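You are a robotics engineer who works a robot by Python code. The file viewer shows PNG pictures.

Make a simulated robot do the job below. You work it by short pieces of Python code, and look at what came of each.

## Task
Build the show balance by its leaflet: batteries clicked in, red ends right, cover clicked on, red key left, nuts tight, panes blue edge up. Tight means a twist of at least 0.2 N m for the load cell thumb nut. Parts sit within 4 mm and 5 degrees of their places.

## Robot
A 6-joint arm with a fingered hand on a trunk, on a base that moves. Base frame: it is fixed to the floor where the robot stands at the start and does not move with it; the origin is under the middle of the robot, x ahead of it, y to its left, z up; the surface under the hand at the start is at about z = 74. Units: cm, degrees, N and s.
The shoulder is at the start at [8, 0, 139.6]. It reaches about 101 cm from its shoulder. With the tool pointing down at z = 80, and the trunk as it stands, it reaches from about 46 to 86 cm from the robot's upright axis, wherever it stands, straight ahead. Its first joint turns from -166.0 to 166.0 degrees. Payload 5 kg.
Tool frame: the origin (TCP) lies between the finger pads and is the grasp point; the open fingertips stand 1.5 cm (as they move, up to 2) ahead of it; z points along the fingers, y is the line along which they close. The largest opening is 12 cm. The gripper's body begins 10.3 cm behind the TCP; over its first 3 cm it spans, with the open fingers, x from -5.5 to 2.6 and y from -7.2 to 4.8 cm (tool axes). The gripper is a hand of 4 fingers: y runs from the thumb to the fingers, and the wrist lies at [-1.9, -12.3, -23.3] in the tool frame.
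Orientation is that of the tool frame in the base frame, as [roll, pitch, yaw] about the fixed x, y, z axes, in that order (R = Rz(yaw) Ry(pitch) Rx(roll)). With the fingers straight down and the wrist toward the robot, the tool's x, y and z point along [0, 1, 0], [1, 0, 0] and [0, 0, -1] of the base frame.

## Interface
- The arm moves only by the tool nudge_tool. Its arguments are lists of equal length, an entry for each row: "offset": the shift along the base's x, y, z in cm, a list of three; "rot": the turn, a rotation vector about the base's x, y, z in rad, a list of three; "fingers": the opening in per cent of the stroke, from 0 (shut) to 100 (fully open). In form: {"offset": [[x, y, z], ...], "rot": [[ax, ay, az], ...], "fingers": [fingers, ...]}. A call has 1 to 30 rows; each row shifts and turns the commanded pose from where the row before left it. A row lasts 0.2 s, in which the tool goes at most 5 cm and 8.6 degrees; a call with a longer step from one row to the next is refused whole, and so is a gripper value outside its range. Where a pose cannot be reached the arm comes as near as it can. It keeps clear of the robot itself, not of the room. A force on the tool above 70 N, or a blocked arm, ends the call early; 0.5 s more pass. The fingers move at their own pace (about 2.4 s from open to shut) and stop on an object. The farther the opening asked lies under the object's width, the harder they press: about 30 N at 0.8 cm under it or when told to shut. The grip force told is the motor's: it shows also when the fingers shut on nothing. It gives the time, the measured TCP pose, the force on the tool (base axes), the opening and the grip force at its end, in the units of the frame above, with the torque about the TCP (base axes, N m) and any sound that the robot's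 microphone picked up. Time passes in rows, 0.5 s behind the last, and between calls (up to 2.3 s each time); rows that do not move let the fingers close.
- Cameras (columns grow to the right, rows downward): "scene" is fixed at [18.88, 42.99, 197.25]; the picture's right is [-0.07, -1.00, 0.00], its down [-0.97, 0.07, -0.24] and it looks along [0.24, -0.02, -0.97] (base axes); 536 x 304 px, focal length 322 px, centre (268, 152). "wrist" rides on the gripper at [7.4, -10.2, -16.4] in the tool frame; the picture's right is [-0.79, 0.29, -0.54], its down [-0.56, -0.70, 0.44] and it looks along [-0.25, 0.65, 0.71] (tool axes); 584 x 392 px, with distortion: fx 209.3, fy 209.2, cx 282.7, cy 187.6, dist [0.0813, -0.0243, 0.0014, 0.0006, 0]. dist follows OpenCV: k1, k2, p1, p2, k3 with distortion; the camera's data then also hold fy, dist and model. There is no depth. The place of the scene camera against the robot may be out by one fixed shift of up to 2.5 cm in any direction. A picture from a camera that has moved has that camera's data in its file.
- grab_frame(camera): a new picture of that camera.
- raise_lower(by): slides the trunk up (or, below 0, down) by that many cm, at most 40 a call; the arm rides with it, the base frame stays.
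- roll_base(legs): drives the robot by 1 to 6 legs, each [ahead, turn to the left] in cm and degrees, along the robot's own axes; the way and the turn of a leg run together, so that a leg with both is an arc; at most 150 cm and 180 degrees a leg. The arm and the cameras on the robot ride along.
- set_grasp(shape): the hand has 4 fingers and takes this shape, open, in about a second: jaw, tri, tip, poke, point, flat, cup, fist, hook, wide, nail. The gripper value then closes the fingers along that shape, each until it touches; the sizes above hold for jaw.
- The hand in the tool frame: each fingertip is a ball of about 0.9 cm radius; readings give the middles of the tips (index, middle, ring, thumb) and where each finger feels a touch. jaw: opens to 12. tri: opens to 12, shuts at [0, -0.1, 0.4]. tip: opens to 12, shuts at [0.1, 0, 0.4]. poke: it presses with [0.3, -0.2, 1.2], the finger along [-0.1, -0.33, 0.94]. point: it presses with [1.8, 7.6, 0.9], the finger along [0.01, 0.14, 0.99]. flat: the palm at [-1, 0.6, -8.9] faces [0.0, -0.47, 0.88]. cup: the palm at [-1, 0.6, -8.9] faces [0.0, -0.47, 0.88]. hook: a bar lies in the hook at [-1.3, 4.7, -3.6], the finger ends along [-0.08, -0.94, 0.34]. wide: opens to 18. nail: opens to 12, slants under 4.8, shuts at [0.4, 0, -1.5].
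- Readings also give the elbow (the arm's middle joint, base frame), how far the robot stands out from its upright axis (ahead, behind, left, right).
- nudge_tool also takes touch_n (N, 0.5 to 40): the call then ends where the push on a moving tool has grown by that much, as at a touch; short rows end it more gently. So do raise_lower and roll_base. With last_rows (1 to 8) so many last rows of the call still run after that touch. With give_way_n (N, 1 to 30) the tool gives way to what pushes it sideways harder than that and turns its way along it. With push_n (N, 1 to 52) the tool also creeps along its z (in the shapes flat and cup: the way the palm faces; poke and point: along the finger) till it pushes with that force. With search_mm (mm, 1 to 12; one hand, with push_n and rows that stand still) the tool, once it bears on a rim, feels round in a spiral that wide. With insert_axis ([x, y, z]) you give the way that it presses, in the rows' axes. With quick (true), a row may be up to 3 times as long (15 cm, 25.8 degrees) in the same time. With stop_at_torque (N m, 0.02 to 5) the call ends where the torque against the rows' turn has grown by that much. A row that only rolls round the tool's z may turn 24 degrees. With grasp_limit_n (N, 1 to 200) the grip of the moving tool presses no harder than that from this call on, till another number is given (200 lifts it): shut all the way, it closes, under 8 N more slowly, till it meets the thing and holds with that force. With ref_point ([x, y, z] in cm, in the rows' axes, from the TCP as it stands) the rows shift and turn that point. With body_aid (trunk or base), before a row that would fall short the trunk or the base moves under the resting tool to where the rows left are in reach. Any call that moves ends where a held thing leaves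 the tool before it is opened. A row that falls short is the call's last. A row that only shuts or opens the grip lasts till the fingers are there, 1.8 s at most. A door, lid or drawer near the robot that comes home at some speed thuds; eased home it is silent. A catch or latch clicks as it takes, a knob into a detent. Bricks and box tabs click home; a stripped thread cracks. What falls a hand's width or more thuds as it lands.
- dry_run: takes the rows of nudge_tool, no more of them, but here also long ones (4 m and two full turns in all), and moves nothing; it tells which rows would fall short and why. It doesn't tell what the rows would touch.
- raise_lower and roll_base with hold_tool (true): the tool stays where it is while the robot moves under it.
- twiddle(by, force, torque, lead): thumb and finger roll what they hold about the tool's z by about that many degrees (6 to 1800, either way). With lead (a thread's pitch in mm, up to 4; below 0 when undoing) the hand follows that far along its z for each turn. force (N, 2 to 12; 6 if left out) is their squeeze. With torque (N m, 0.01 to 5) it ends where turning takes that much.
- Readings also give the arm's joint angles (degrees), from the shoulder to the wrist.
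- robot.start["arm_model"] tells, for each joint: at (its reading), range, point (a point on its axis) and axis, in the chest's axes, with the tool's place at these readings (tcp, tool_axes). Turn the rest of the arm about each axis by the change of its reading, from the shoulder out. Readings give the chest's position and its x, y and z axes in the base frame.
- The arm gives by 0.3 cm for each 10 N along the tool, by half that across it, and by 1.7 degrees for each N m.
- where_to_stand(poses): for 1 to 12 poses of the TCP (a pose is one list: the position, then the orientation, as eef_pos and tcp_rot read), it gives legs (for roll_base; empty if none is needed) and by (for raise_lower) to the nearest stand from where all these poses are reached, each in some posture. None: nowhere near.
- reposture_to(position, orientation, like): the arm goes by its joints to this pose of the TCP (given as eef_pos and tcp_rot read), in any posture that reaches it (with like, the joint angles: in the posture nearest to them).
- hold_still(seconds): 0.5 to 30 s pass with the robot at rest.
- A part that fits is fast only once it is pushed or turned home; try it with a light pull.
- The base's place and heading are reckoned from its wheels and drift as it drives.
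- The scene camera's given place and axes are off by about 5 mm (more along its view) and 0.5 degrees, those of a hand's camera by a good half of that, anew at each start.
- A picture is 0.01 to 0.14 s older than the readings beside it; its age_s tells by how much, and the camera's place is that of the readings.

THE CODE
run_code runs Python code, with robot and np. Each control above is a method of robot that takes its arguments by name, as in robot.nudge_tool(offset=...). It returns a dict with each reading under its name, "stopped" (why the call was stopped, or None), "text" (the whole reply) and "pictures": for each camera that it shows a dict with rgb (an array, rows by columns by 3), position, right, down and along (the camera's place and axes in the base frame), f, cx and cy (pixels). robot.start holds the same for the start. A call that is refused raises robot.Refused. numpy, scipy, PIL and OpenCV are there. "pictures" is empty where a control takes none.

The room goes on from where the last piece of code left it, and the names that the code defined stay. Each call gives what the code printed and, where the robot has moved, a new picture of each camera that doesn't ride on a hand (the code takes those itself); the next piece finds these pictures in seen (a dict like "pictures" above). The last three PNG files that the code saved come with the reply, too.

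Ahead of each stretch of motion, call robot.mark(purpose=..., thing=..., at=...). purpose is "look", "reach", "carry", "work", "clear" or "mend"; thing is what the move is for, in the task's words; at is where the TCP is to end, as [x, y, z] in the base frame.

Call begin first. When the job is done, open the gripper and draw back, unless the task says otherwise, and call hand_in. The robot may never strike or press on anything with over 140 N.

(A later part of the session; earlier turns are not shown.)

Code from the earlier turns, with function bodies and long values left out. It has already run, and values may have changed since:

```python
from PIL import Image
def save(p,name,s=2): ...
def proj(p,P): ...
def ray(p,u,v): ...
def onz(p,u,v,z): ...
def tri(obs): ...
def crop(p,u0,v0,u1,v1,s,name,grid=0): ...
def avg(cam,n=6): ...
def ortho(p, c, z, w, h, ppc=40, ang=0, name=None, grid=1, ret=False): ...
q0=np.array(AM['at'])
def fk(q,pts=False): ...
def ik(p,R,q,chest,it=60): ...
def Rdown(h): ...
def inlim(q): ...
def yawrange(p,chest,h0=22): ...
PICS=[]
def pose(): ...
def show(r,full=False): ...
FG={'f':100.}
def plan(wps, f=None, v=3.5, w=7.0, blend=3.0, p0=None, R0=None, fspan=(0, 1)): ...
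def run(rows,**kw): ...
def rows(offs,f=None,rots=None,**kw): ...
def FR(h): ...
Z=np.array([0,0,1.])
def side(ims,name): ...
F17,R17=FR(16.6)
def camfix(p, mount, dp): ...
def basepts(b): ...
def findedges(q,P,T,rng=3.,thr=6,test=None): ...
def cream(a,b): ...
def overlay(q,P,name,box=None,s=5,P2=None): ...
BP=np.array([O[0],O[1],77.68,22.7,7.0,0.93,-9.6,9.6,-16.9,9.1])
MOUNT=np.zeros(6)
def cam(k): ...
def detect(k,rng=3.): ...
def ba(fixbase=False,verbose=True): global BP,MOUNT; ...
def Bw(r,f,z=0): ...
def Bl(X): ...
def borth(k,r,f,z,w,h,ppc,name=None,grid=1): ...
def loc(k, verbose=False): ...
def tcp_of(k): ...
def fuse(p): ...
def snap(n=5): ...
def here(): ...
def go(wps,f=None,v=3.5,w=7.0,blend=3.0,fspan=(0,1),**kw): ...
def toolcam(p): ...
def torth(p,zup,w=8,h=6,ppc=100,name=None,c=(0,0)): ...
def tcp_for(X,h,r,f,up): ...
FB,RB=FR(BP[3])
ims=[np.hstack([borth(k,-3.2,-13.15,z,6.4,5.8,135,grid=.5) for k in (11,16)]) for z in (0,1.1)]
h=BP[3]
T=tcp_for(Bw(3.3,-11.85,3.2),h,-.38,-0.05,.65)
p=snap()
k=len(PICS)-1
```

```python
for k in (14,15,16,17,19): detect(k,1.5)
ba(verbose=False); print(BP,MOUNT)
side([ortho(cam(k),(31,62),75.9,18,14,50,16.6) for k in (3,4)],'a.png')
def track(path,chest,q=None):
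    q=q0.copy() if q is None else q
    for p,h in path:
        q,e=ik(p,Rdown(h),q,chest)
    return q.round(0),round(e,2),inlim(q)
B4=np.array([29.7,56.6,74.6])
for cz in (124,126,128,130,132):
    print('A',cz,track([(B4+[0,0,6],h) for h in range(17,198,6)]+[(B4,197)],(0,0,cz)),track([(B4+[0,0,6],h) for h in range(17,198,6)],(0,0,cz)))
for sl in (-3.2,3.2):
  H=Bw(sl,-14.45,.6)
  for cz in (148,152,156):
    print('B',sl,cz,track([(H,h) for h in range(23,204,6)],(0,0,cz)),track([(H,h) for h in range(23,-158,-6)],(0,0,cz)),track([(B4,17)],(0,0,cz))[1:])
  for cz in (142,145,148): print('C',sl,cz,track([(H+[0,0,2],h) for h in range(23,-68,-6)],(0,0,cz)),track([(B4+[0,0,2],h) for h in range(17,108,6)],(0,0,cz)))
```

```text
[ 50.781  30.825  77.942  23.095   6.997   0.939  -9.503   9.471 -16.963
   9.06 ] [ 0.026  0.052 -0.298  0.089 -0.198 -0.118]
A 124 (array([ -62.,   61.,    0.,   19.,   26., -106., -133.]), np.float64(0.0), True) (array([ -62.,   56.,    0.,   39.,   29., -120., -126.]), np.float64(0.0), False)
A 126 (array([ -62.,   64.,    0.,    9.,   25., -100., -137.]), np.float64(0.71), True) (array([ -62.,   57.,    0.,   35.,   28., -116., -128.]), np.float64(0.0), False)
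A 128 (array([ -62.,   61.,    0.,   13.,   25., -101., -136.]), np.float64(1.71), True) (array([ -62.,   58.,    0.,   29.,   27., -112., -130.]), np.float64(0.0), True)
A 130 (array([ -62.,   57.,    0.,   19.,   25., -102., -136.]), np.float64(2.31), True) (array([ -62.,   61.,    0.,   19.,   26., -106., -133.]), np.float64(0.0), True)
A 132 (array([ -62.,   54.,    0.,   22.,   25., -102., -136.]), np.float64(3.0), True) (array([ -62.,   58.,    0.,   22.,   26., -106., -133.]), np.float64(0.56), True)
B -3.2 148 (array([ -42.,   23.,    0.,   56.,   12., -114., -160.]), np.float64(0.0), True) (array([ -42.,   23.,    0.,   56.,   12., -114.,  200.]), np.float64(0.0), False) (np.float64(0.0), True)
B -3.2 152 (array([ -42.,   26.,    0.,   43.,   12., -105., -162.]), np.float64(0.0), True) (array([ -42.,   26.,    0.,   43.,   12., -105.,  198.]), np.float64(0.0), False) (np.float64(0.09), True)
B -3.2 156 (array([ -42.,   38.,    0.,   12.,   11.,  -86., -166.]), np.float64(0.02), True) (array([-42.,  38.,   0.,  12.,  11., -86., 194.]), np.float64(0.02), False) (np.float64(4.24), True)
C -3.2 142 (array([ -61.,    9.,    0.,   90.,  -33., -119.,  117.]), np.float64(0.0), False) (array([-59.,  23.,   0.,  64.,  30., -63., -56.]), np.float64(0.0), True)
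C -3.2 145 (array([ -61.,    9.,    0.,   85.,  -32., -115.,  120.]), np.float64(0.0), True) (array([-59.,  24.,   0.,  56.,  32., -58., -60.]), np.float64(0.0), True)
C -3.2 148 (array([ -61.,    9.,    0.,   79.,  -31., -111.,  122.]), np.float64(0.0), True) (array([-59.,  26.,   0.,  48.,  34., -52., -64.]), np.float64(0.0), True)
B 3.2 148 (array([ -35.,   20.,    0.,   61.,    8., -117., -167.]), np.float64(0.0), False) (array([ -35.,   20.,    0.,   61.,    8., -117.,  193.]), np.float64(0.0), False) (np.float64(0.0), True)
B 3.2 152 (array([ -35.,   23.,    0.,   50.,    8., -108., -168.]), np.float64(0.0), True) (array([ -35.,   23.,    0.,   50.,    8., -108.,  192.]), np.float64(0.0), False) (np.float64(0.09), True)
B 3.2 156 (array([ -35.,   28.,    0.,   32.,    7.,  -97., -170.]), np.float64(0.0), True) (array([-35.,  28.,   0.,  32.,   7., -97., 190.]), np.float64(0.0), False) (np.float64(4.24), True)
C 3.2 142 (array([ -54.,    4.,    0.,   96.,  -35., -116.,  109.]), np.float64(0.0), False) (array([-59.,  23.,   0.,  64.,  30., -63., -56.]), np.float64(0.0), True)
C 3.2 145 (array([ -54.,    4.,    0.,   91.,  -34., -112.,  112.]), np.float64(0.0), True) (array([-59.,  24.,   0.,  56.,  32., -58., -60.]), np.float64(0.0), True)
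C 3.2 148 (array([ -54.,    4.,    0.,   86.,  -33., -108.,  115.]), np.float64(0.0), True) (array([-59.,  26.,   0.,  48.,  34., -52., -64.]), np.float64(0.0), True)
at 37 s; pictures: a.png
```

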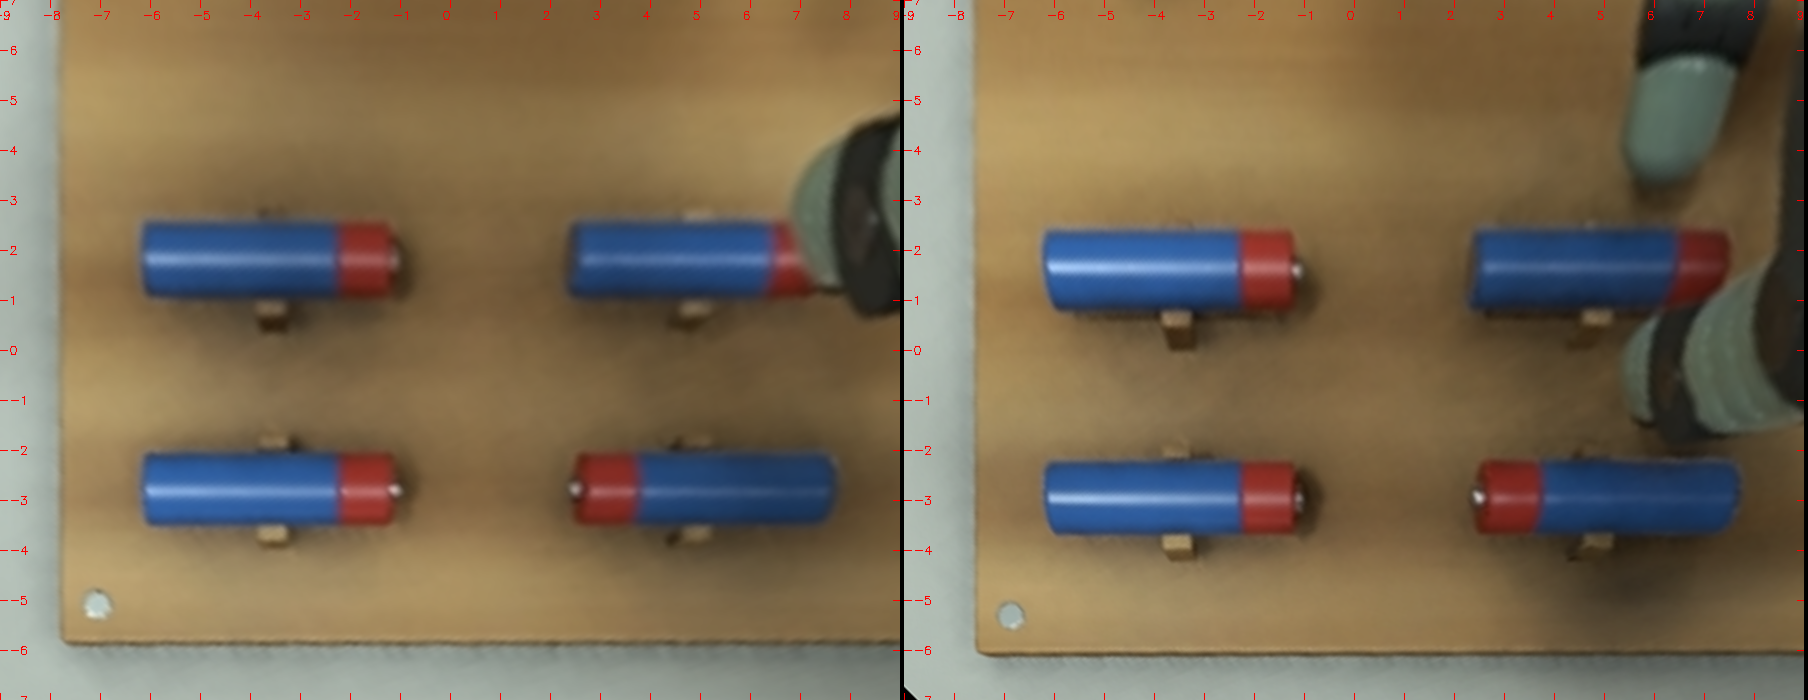

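```python
def Tw(r,f,z): F,R=FR(16.6); return np.array([31,62,0.])+r*R+f*F+z*Z
BAT={2:Tw(-3.62,1.75,75.9),3:Tw(-3.6,-2.85,75.9),4:Tw(5.0,-2.85,75.9)}
T=tcp_for(BAT[2],16.6,-1.73,-0.1,1.4)
robot.mark(purpose='reach',thing='battery',at=T.tolist())
p0=here()[0]
go([(p0+[-.3,1,4],None),(T+[1,-4,8],Rdown(16.6)),(T+[0,0,2.6],None)],f=19,blend=2.5)
p=snap(); k=len(PICS)-1; X=BAT[2]
ortho(cam(k),X,X[2],9,8,100,16.6,'a.png',.5); crop(p,190,170,340,320,9,'b.png',5)
q=toolcam(p); d=ray(q,272,277); print(q['position']+d*(0.1-q['position'][1])/d[1])
```

```text
t41.1 pos [32.08, 64.24, 77.03] h 16.6 z [0.003, -0.005, -1.0] F [-0.5, -0.2, 0.0] M [0.0, 0.04, 0.03] w 2.3 gf 0.1 stop: None
    fingertips: [[0.37, 2.14, -1.36], [-1.15, -0.38, -5.62], [-3.26, -0.77, -6.54], [0.3, -2.18, -1.7]]
    joints allow a turn about the tool's z of: [10.0, -100.0]
pic 20
[-4.583  0.1    1.605]
at 41 s; pictures: scene, a.png, b.png
```

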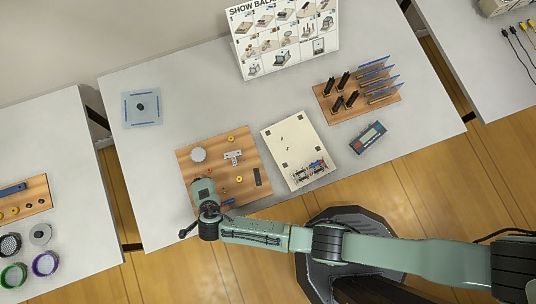

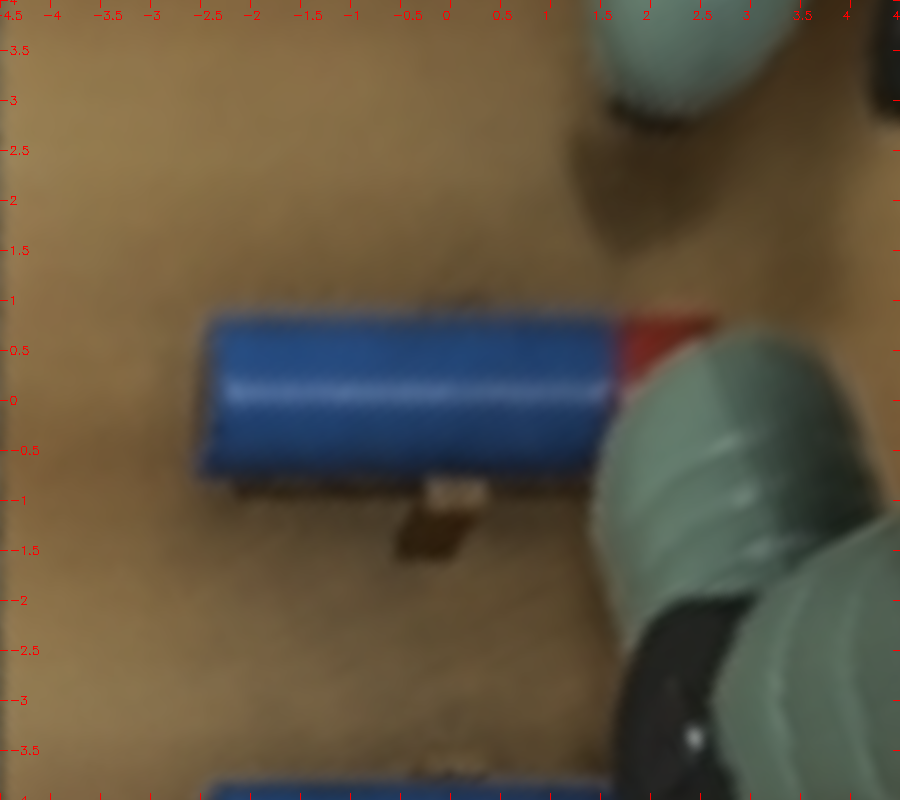

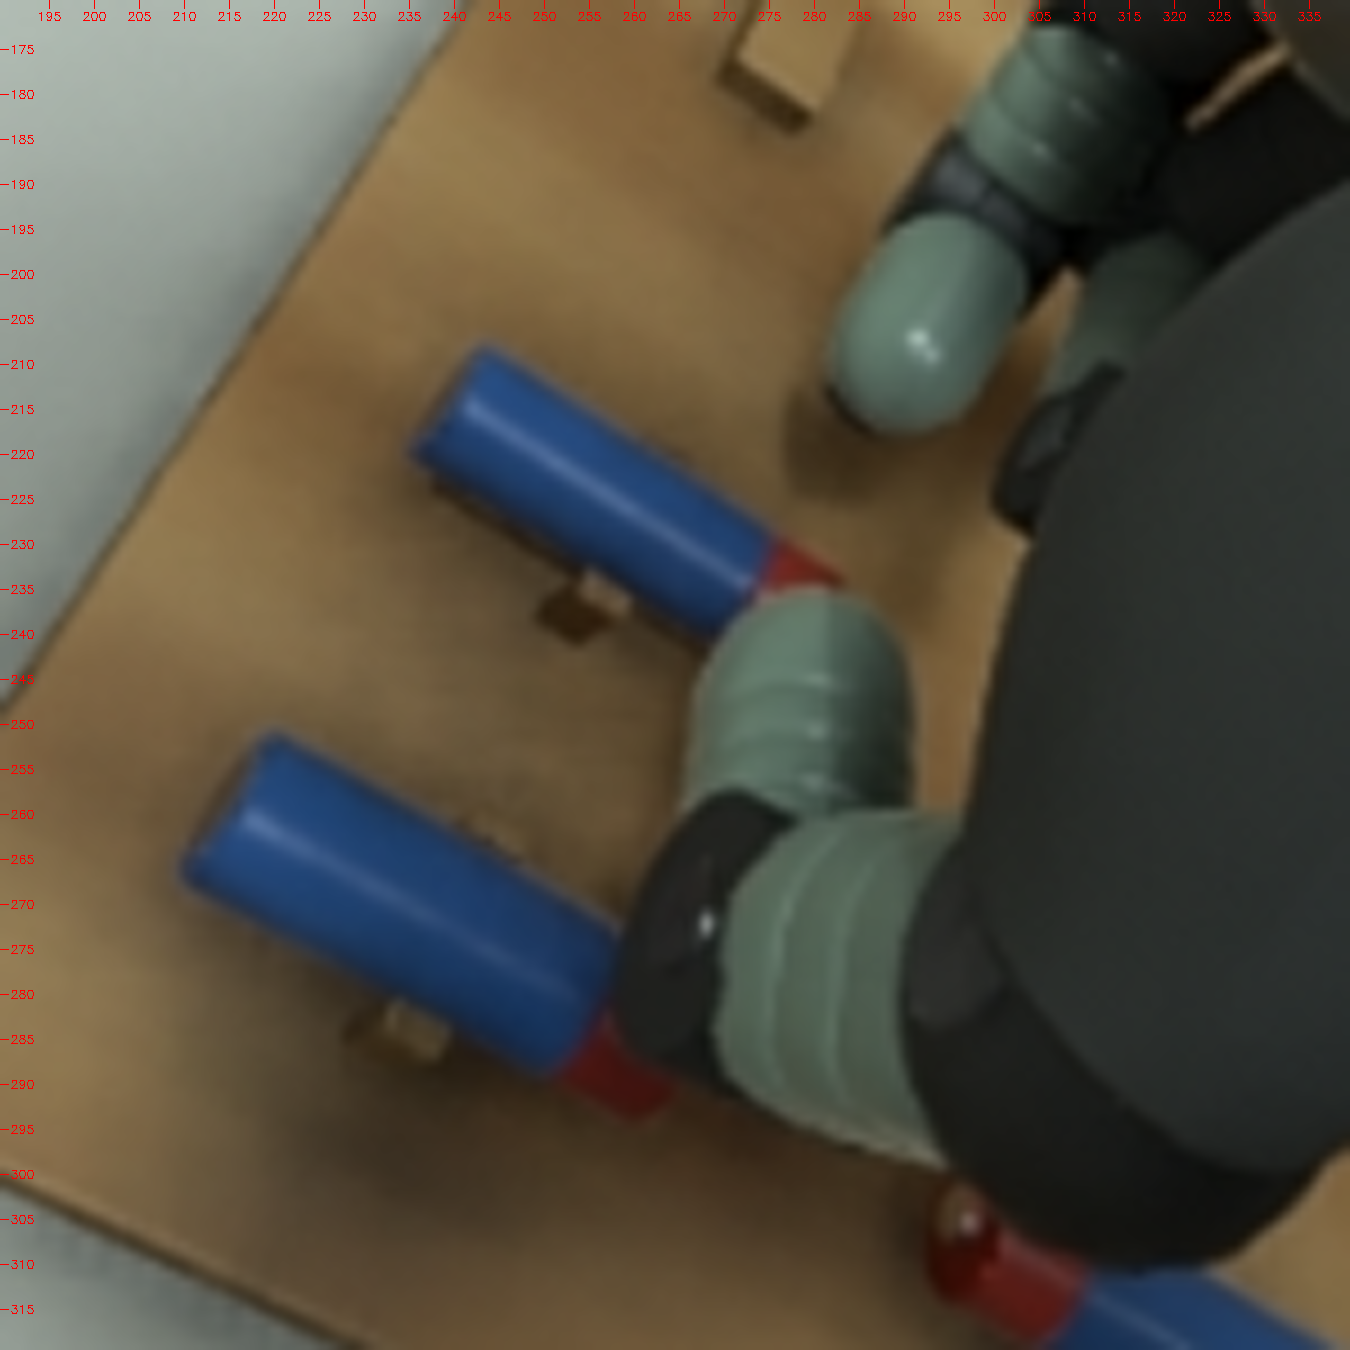

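```python
r=rows([.08*R17+[0,0,-.5]]+[[0,0,-.5]]*2+[[0,0,-.25]]*6,touch_n=2.5)
p=snap(); crop(p,190,170,340,320,9,'b.png',5)
```

```text
t42.8 pos [32.13, 64.26, 75.37] h 16.6 z [0.001, -0.003, -1.0] F [0.3, 1.4, 1.4] M [-0.03, 0.08, 0.02] w 2.31 gf 0.0 stop: stopped in row 6: the force on the tool changed by as much as was asked; the commanded pose now lies on the row's line, as far along as the tool got
    fingertips: [[0.37, 2.14, -1.36], [-1.15, -0.38, -5.62], [-3.26, -0.77, -6.54], [0.3, -2.18, -1.7]]
    touch: [-, -, -, [-0.03, -4.41, -1.34]]
    joints allow a turn about the tool's z of: [10.0, -100.0]
    stopped in row 6: the force on the tool changed by as much as was asked; the commanded pose now lies on the row's line, as far along as the tool got
pic 21
at 43 s; pictures: scene, b.png
```

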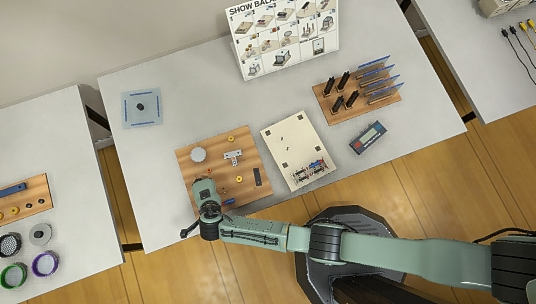

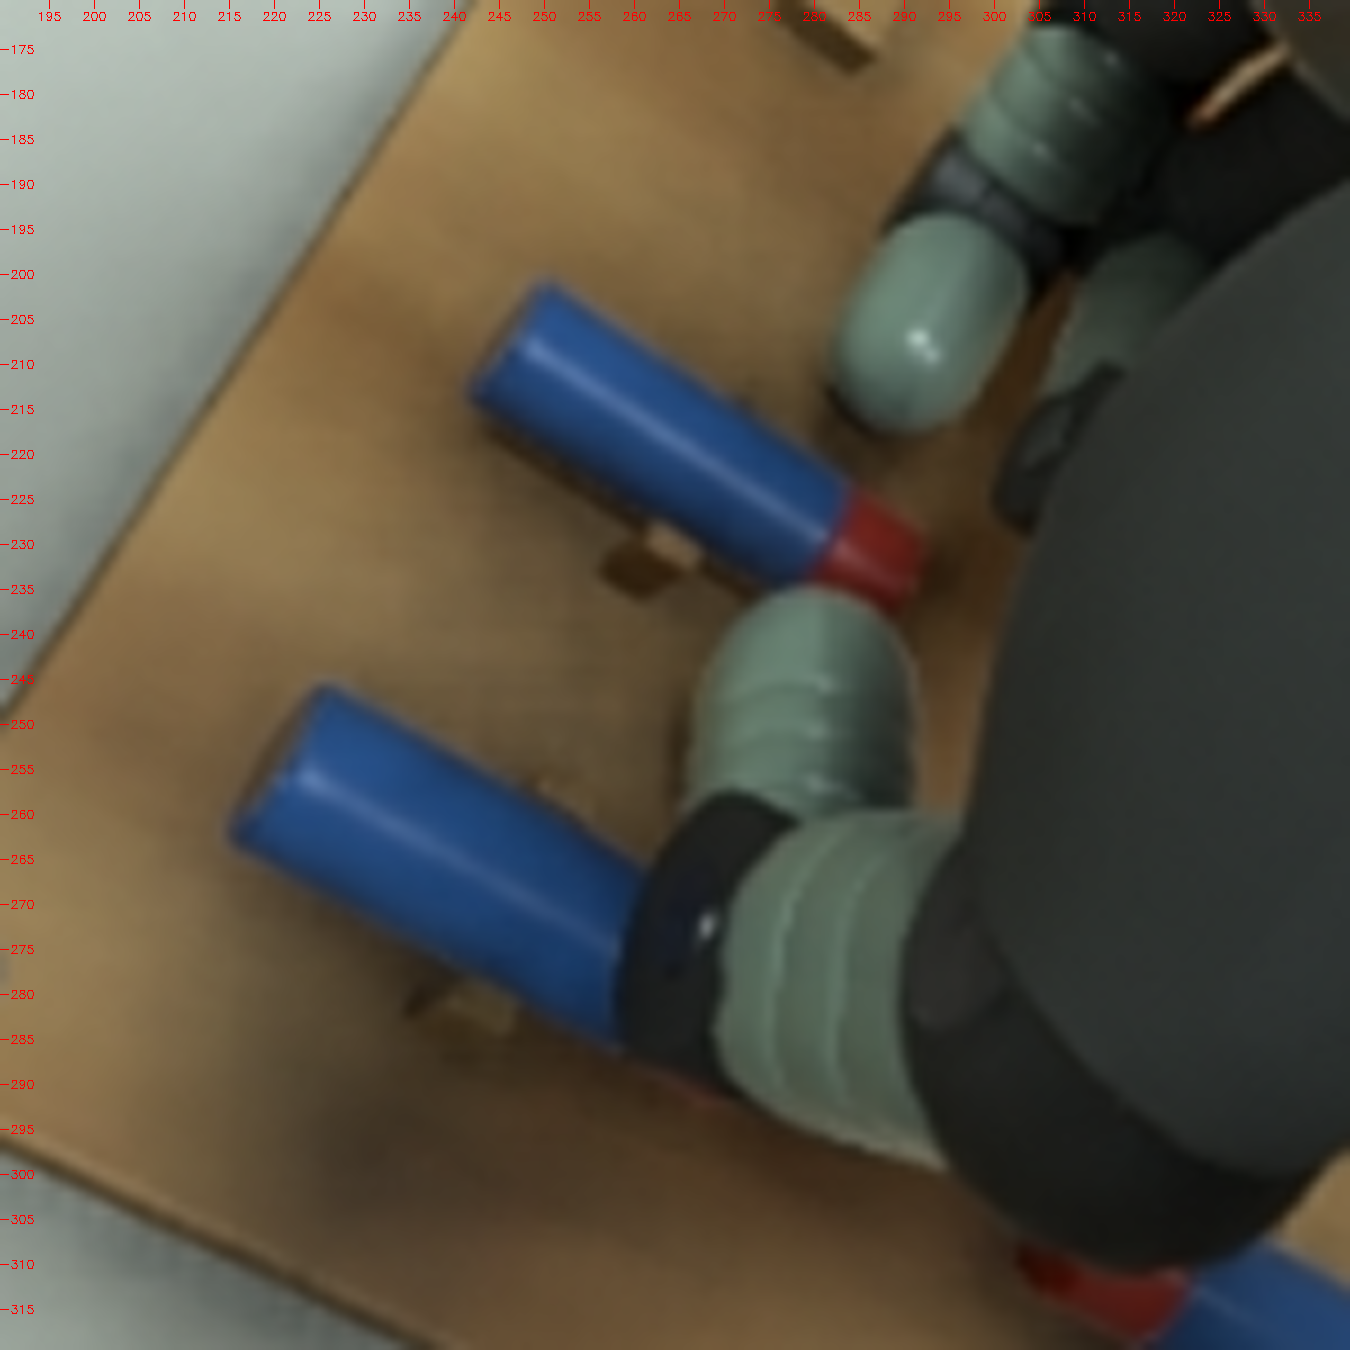

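```python
for k in BAT: BAT[k][2]=75.95
T=tcp_for(BAT[3]+.05*R17,16.6,-1.73,-0.1,1.4)
robot.mark(purpose='reach',thing='battery',at=T.tolist())
p0=here()[0]
go([(p0+[0,0,1.7],None),(T+[0,0,2.5],None),(T+[0,0,1.2],None)],v=1.5,blend=.6)
p=snap(); k=len(PICS)-1; X=BAT[3]
ortho(cam(k),X,X[2],9,8,100,16.6,'a.png',.5)
```

```text
t44.6 pos [27.86, 63.02, 75.79] h 16.6 z [0.003, -0.003, -1.0] F [0.0, 0.3, 0.2] M [0.01, 0.0, 0.0] w 2.34 gf 0.1 stop: None
    fingertips: [[0.37, 2.14, -1.36], [-1.15, -0.38, -5.62], [-3.26, -0.77, -6.54], [0.3, -2.18, -1.7]]
    joints allow a turn about the tool's z of: [20.0, -110.0]
pic 22
at 45 s; pictures: scene, a.png
```

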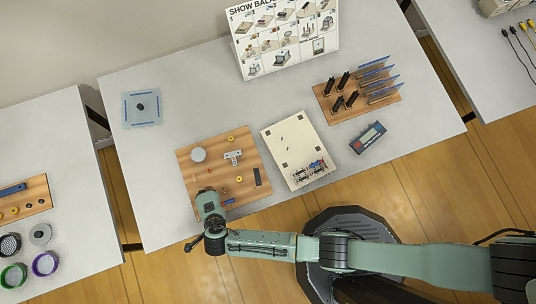

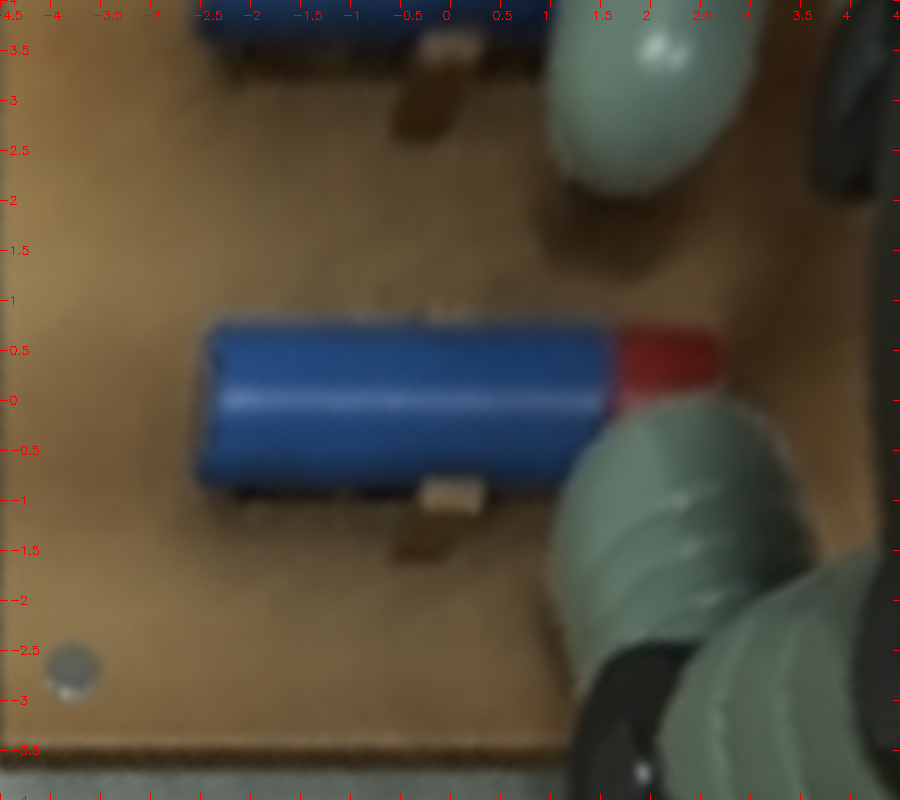

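```python
r=rows([[0,0,-.3]]*2+[[0,0,-.2]]*4,touch_n=2.5)
p=snap(); crop(p,190,170,340,320,9,'b.png',5)
```

```text
t45.6 pos [27.99, 62.86, 75.49] h 16.6 z [0.003, -0.003, -1.0] F [0.6, -0.4, 0.0] M [-0.01, 0.0, 0.01] w 2.34 gf 0.0 stop: stopped in row 3: the force on the tool changed by as much as was asked; the commanded pose now lies on the row's line, as far along as the tool got
    fingertips: [[0.37, 2.14, -1.36], [-1.15, -0.38, -5.62], [-3.26, -0.77, -6.54], [0.3, -2.18, -1.7]]
    joints allow a turn about the tool's z of: [20.0, -110.0]
    stopped in row 3: the force on the tool changed by as much as was asked; the commanded pose now lies on the row's line, as far along as the tool got
pic 23
at 46 s; pictures: scene, b.png
```

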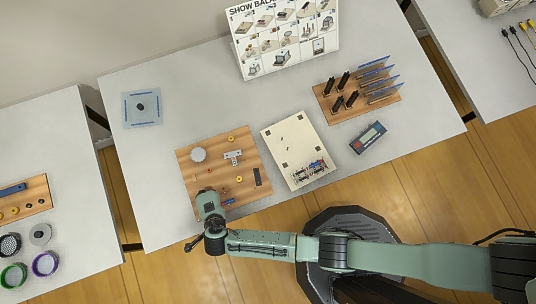

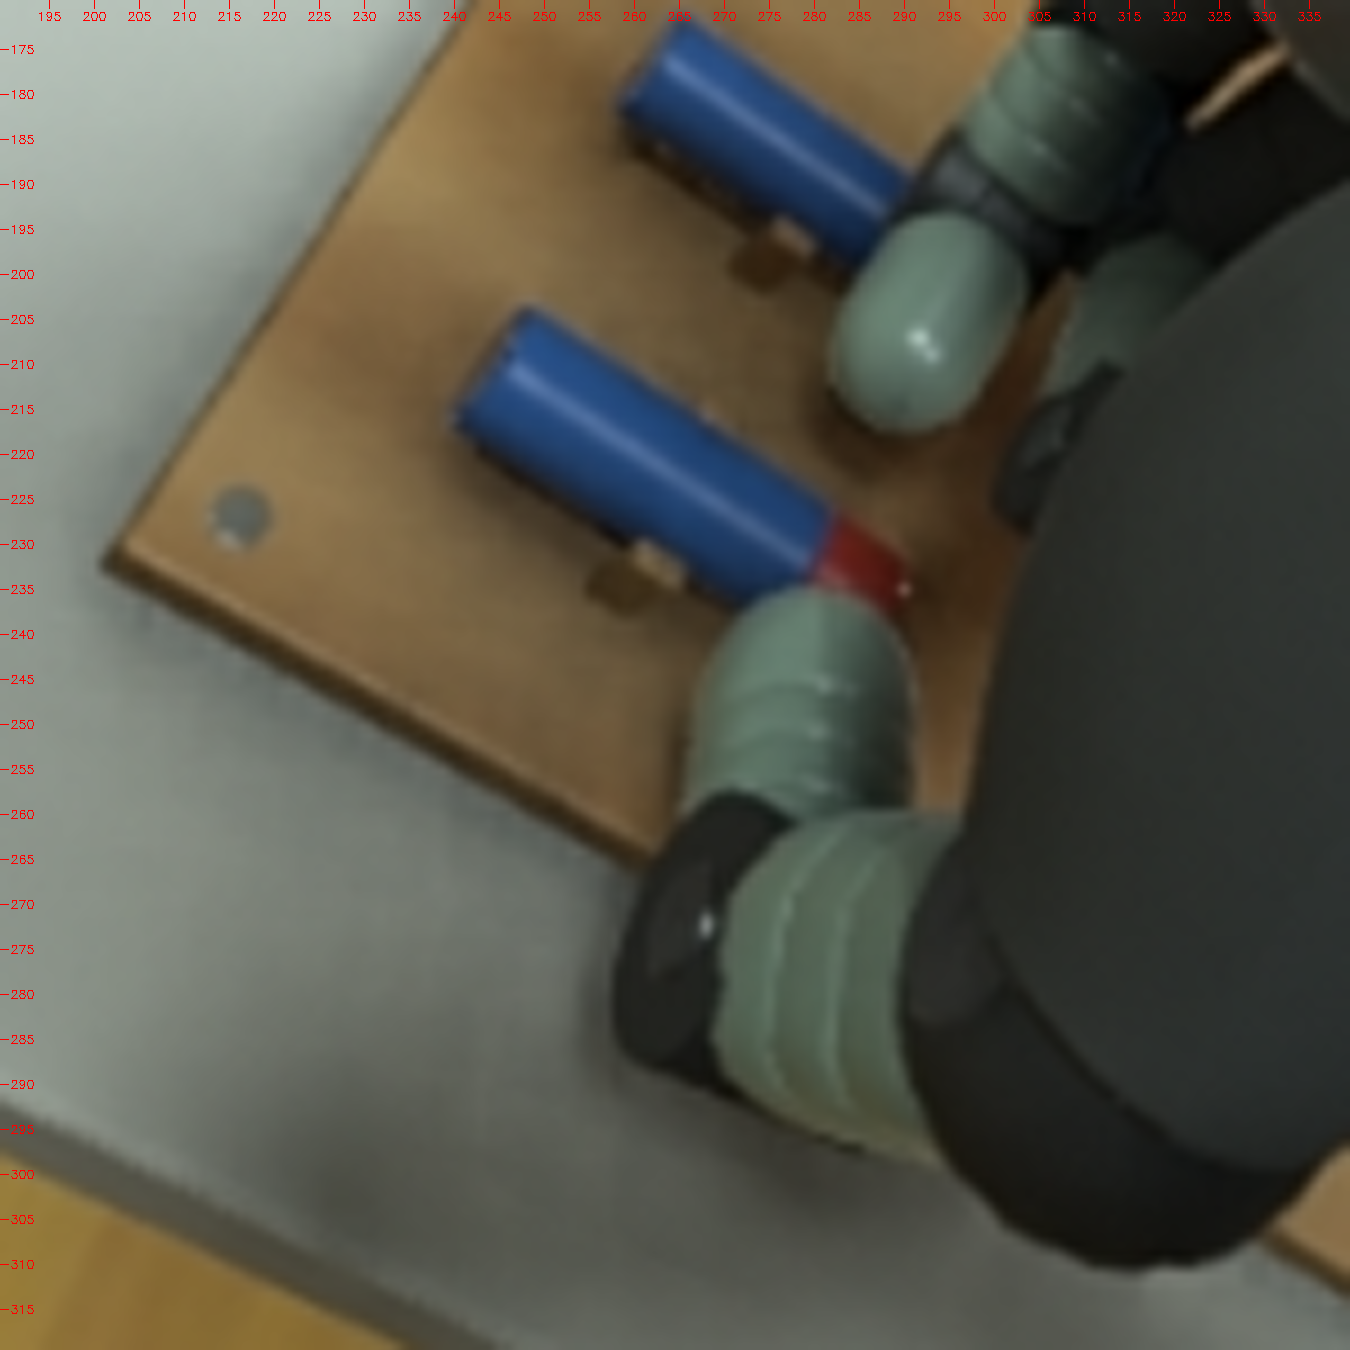

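```python
X=BAT[3]+0.0*R17
robot.mark(purpose='reach',thing='battery',at=[X[0],X[1],76.7])
p0=here()[0]
go([(p0+[0,0,3],None),(X+[0,0,6],Rdown(106.6))],f=21,v=1.5,w=7.5,blend=1)
show(robot.set_grasp(shape='tip')); FG['f']=100
r=go([(X+[0,0,3.2],None)],f=52,v=.6)
p=snap(); k=len(PICS)-1
ortho(cam(k),X,X[2],12,8,100,16.6,'a.png',.5); crop(p,190,150,360,320,8,'b.png',5)
```

```text
t49.3 pos [27.34, 64.66, 81.86] h 106.7 z [0.003, 0.001, -1.0] F [0.1, -0.1, 0.2] M [-0.02, 0.0, -0.02] w 2.63 gf 0.0 stop: None
    fingertips: [[0.39, 2.26, -1.52], [-1.13, -0.32, -5.49], [-3.26, -0.77, -6.54], [0.3, -2.18, -1.7]]
    joints allow a turn about the tool's z of: [120.0, -30.0]
t50.2 pos [27.35, 64.64, 81.88] h 106.5 z [0.003, 0.003, -1.0] F [-0.2, 0.1, 0.3] M [0.01, 0.05, -0.04] w 10.87 gf 0.0 stop: None
    fingertips: [[-0.01, 6.58, 0.44], [-1.13, -0.32, -5.49], [-3.26, -0.77, -6.54], [0.13, -6.73, 0.32]]
t52.1 pos [27.12, 64.61, 79.15] h 106.5 z [0.003, 0.003, -1.0] F [0.0, 0.3, -0.3] M [-0.01, -0.01, 0.02] w 6.28 gf 0.0 stop: None
    fingertips: [[-0.05, 3.98, 0.5], [-1.13, -0.32, -5.49], [-3.26, -0.77, -6.54], [-0.04, -4.23, 0.37]]
    joints allow a turn about the tool's z of: [110.0, -30.0]
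pic 24
at 52 s; pictures: scene, a.png, b.png
```

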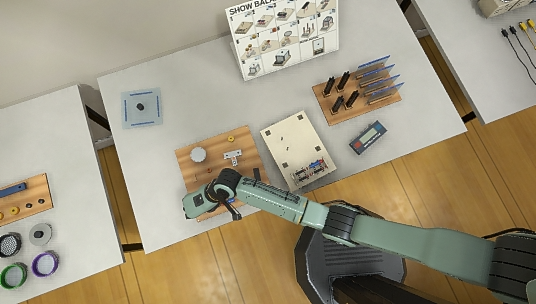

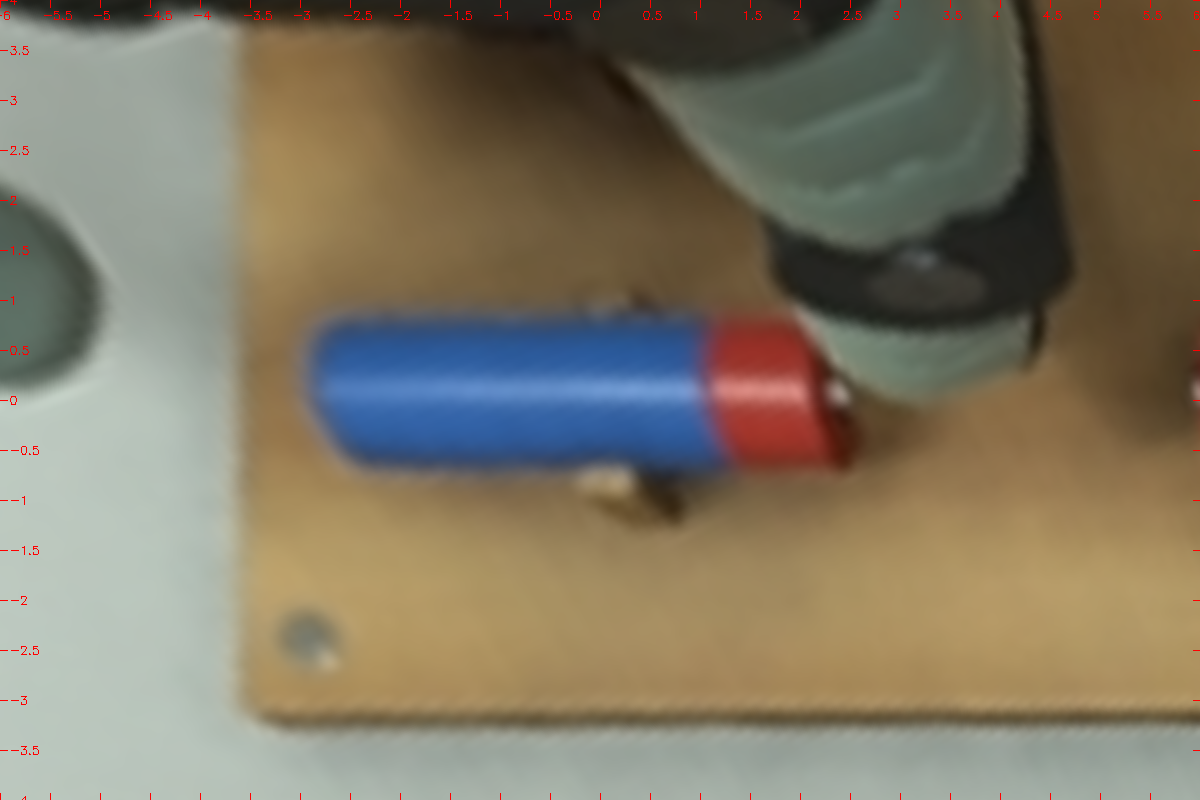

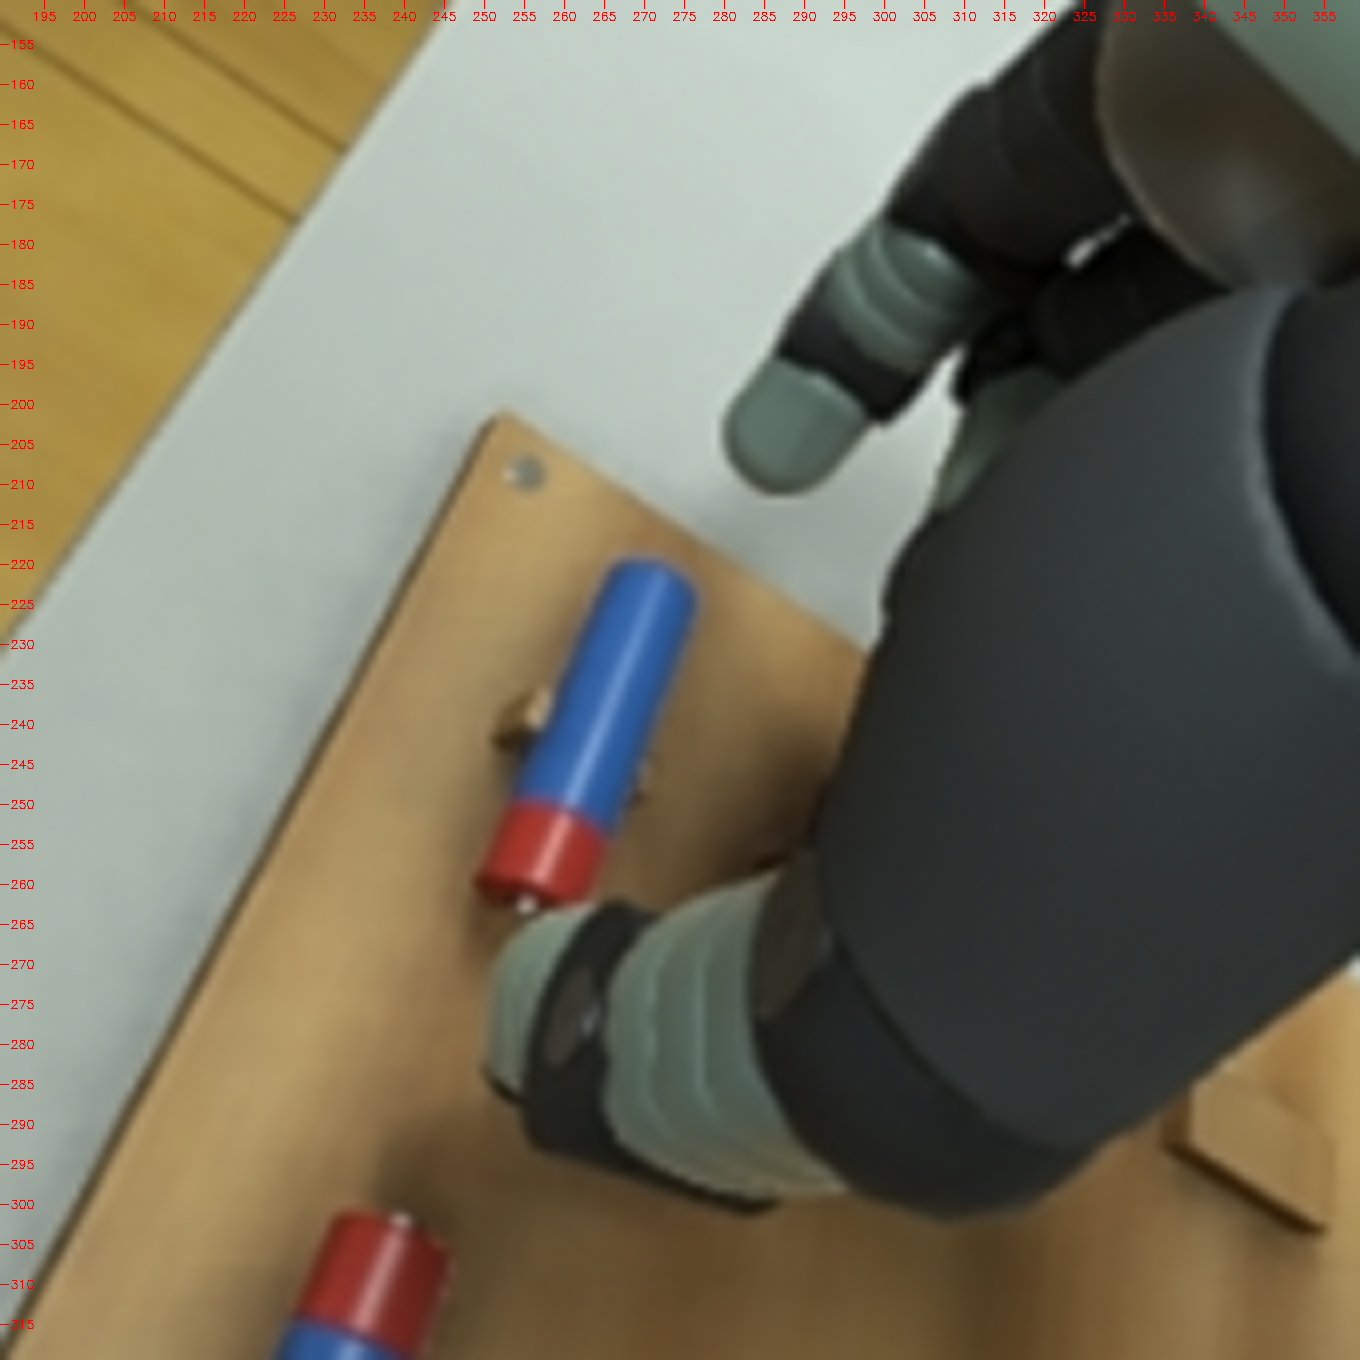

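```python
X=BAT[3]+.05*F17-.1*R17
go([((X[0],X[1],76.7),Rdown(106.6))],v=1.0)
r=rows([[0,0,0]]*3,f=0,grasp_limit_n=6)
robot.mark(purpose='carry',thing='battery',at=Bw(3.2,-14.45,3).tolist())
pg=snap()
r=rows([[0,0,.4],[0,0,.8],[0,0,1],[0,0,.8]])
p=snap(); side([torth(pg,-.7,9,9,90),torth(p,-.7,9,9,90)],'a.png')
```

```text
t53.4 pos [26.97, 64.7, 76.6] h 106.6 z [-0.004, 0.001, -1.0] F [0.7, -0.4, -0.5] M [-0.01, 0.03, 0.0] w 6.28 gf 0.0 stop: None
    fingertips: [[-0.05, 3.98, 0.5], [-1.13, -0.32, -5.49], [-3.26, -0.77, -6.54], [-0.04, -4.23, 0.37]]
    joints allow a turn about the tool's z of: [100.0, -20.0]
t55.3 pos [26.95, 64.7, 76.61] h 106.6 z [-0.004, 0.001, -1.0] F [0.4, -0.2, -0.8] M [-0.01, 0.01, -0.04] w 4.38 gf 5.5 stop: None
    mean force: [-0.04, 0.23, -0.22]
    fingertips: [[0.05, 3.08, 0.49], [-1.01, -0.46, -6.65], [-3.26, -0.71, -7.38], [-0.01, -3.39, 0.37]]
    touch: [[0.02, 2.41, 0.5], -, -, [0.04, -2.61, 0.44]]
    joints allow a turn about the tool's z of: [100.0, -20.0]
pic 25
t56.6 pos [27.08, 64.78, 79.74] h 106.6 z [-0.002, 0.001, -1.0] F [-0.4, 0.1, -0.7] M [0.03, 0.0, 0.04] w 4.38 gf 5.7 stop: None
    fingertips: [[0.05, 3.08, 0.49], [-1.02, -0.24, -7.07], [-3.29, -0.46, -7.77], [-0.01, -3.39, 0.37]]
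    touch: [[0.03, 2.45, 0.52], -, -, [-0.04, -2.66, 0.43]]
    joints allow a turn about the tool's z of: [110.0, -30.0]
pic 26
at 57 s; pictures: scene, a.png
```

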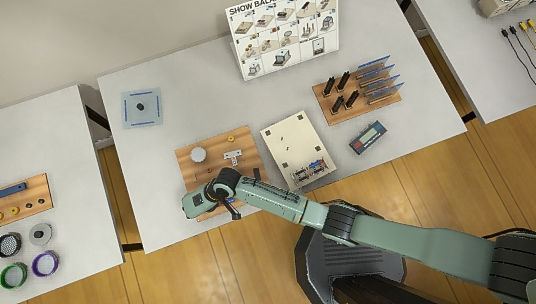

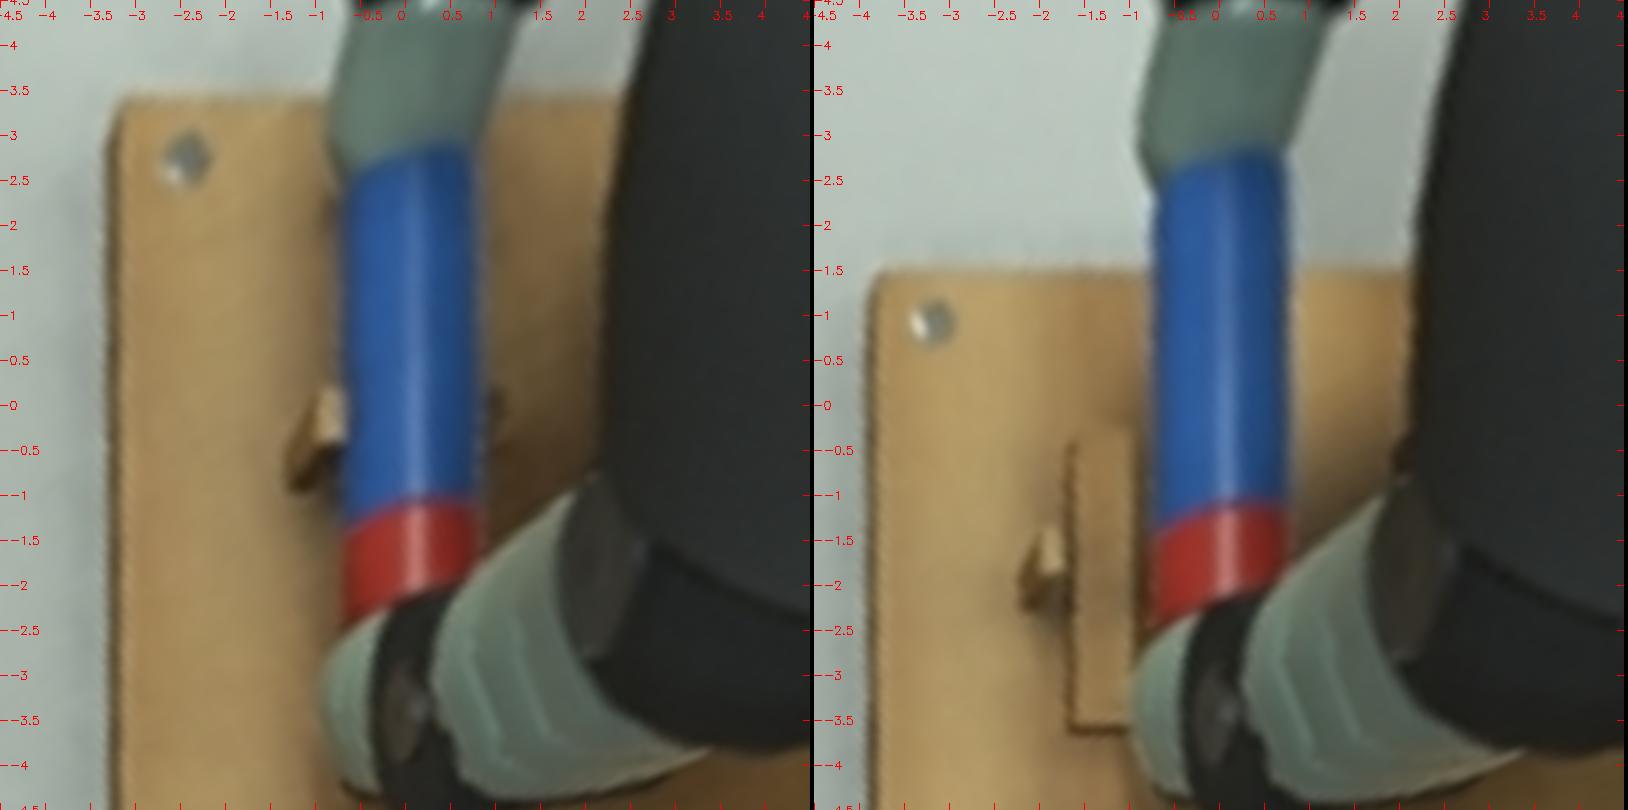

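```python
h=BP[3]+90; T=tcp_for(Bw(3.2,-14.45,3.3),h,.04,-0.1,-.68)
robot.mark(purpose='carry',thing='battery',at=(T-[0,0,1.1]).tolist())
p0=here()[0]
go([(p0+[.5,-3,4],None),(T+[-.3,2,2.5],Rdown(h)),(T,None)],v=3,w=5,blend=2)
p=snap(); k=len(PICS)-1; q=loc(k); z=Bl(here()[0])[2]-.68; print(z)
side([torth(p,-.68,6,9,90),borth(k,3.2,-14.45,z,10,9,90,grid=.5)],'a.png'); crop(p,190,150,360,320,8,'b.png',5)
```

```text
t60.6 pos [38.68, 22.33, 81.81] h 113.2 z [0.0, -0.006, -1.0] F [-0.4, 0.0, -0.6] M [0.0, 0.0, 0.04] w 4.41 gf 5.9 stop: None
    fingertips: [[0.05, 3.08, 0.49], [-1.02, -0.24, -7.07], [-3.29, -0.46, -7.77], [-0.01, -3.39, 0.37]]
    touch: [[0.02, 2.35, 0.46], -, -, [-0.02, -2.56, 0.43]]
    joints allow a turn about the tool's z of: [70.0, -10.0]
pic 27
loc 27 [-0.026 -0.015 -0.043  0.012 -0.006 -0.037] 58 rms 0.52
3.1620512020743727
at 61 s; pictures: scene, a.png, b.png
```

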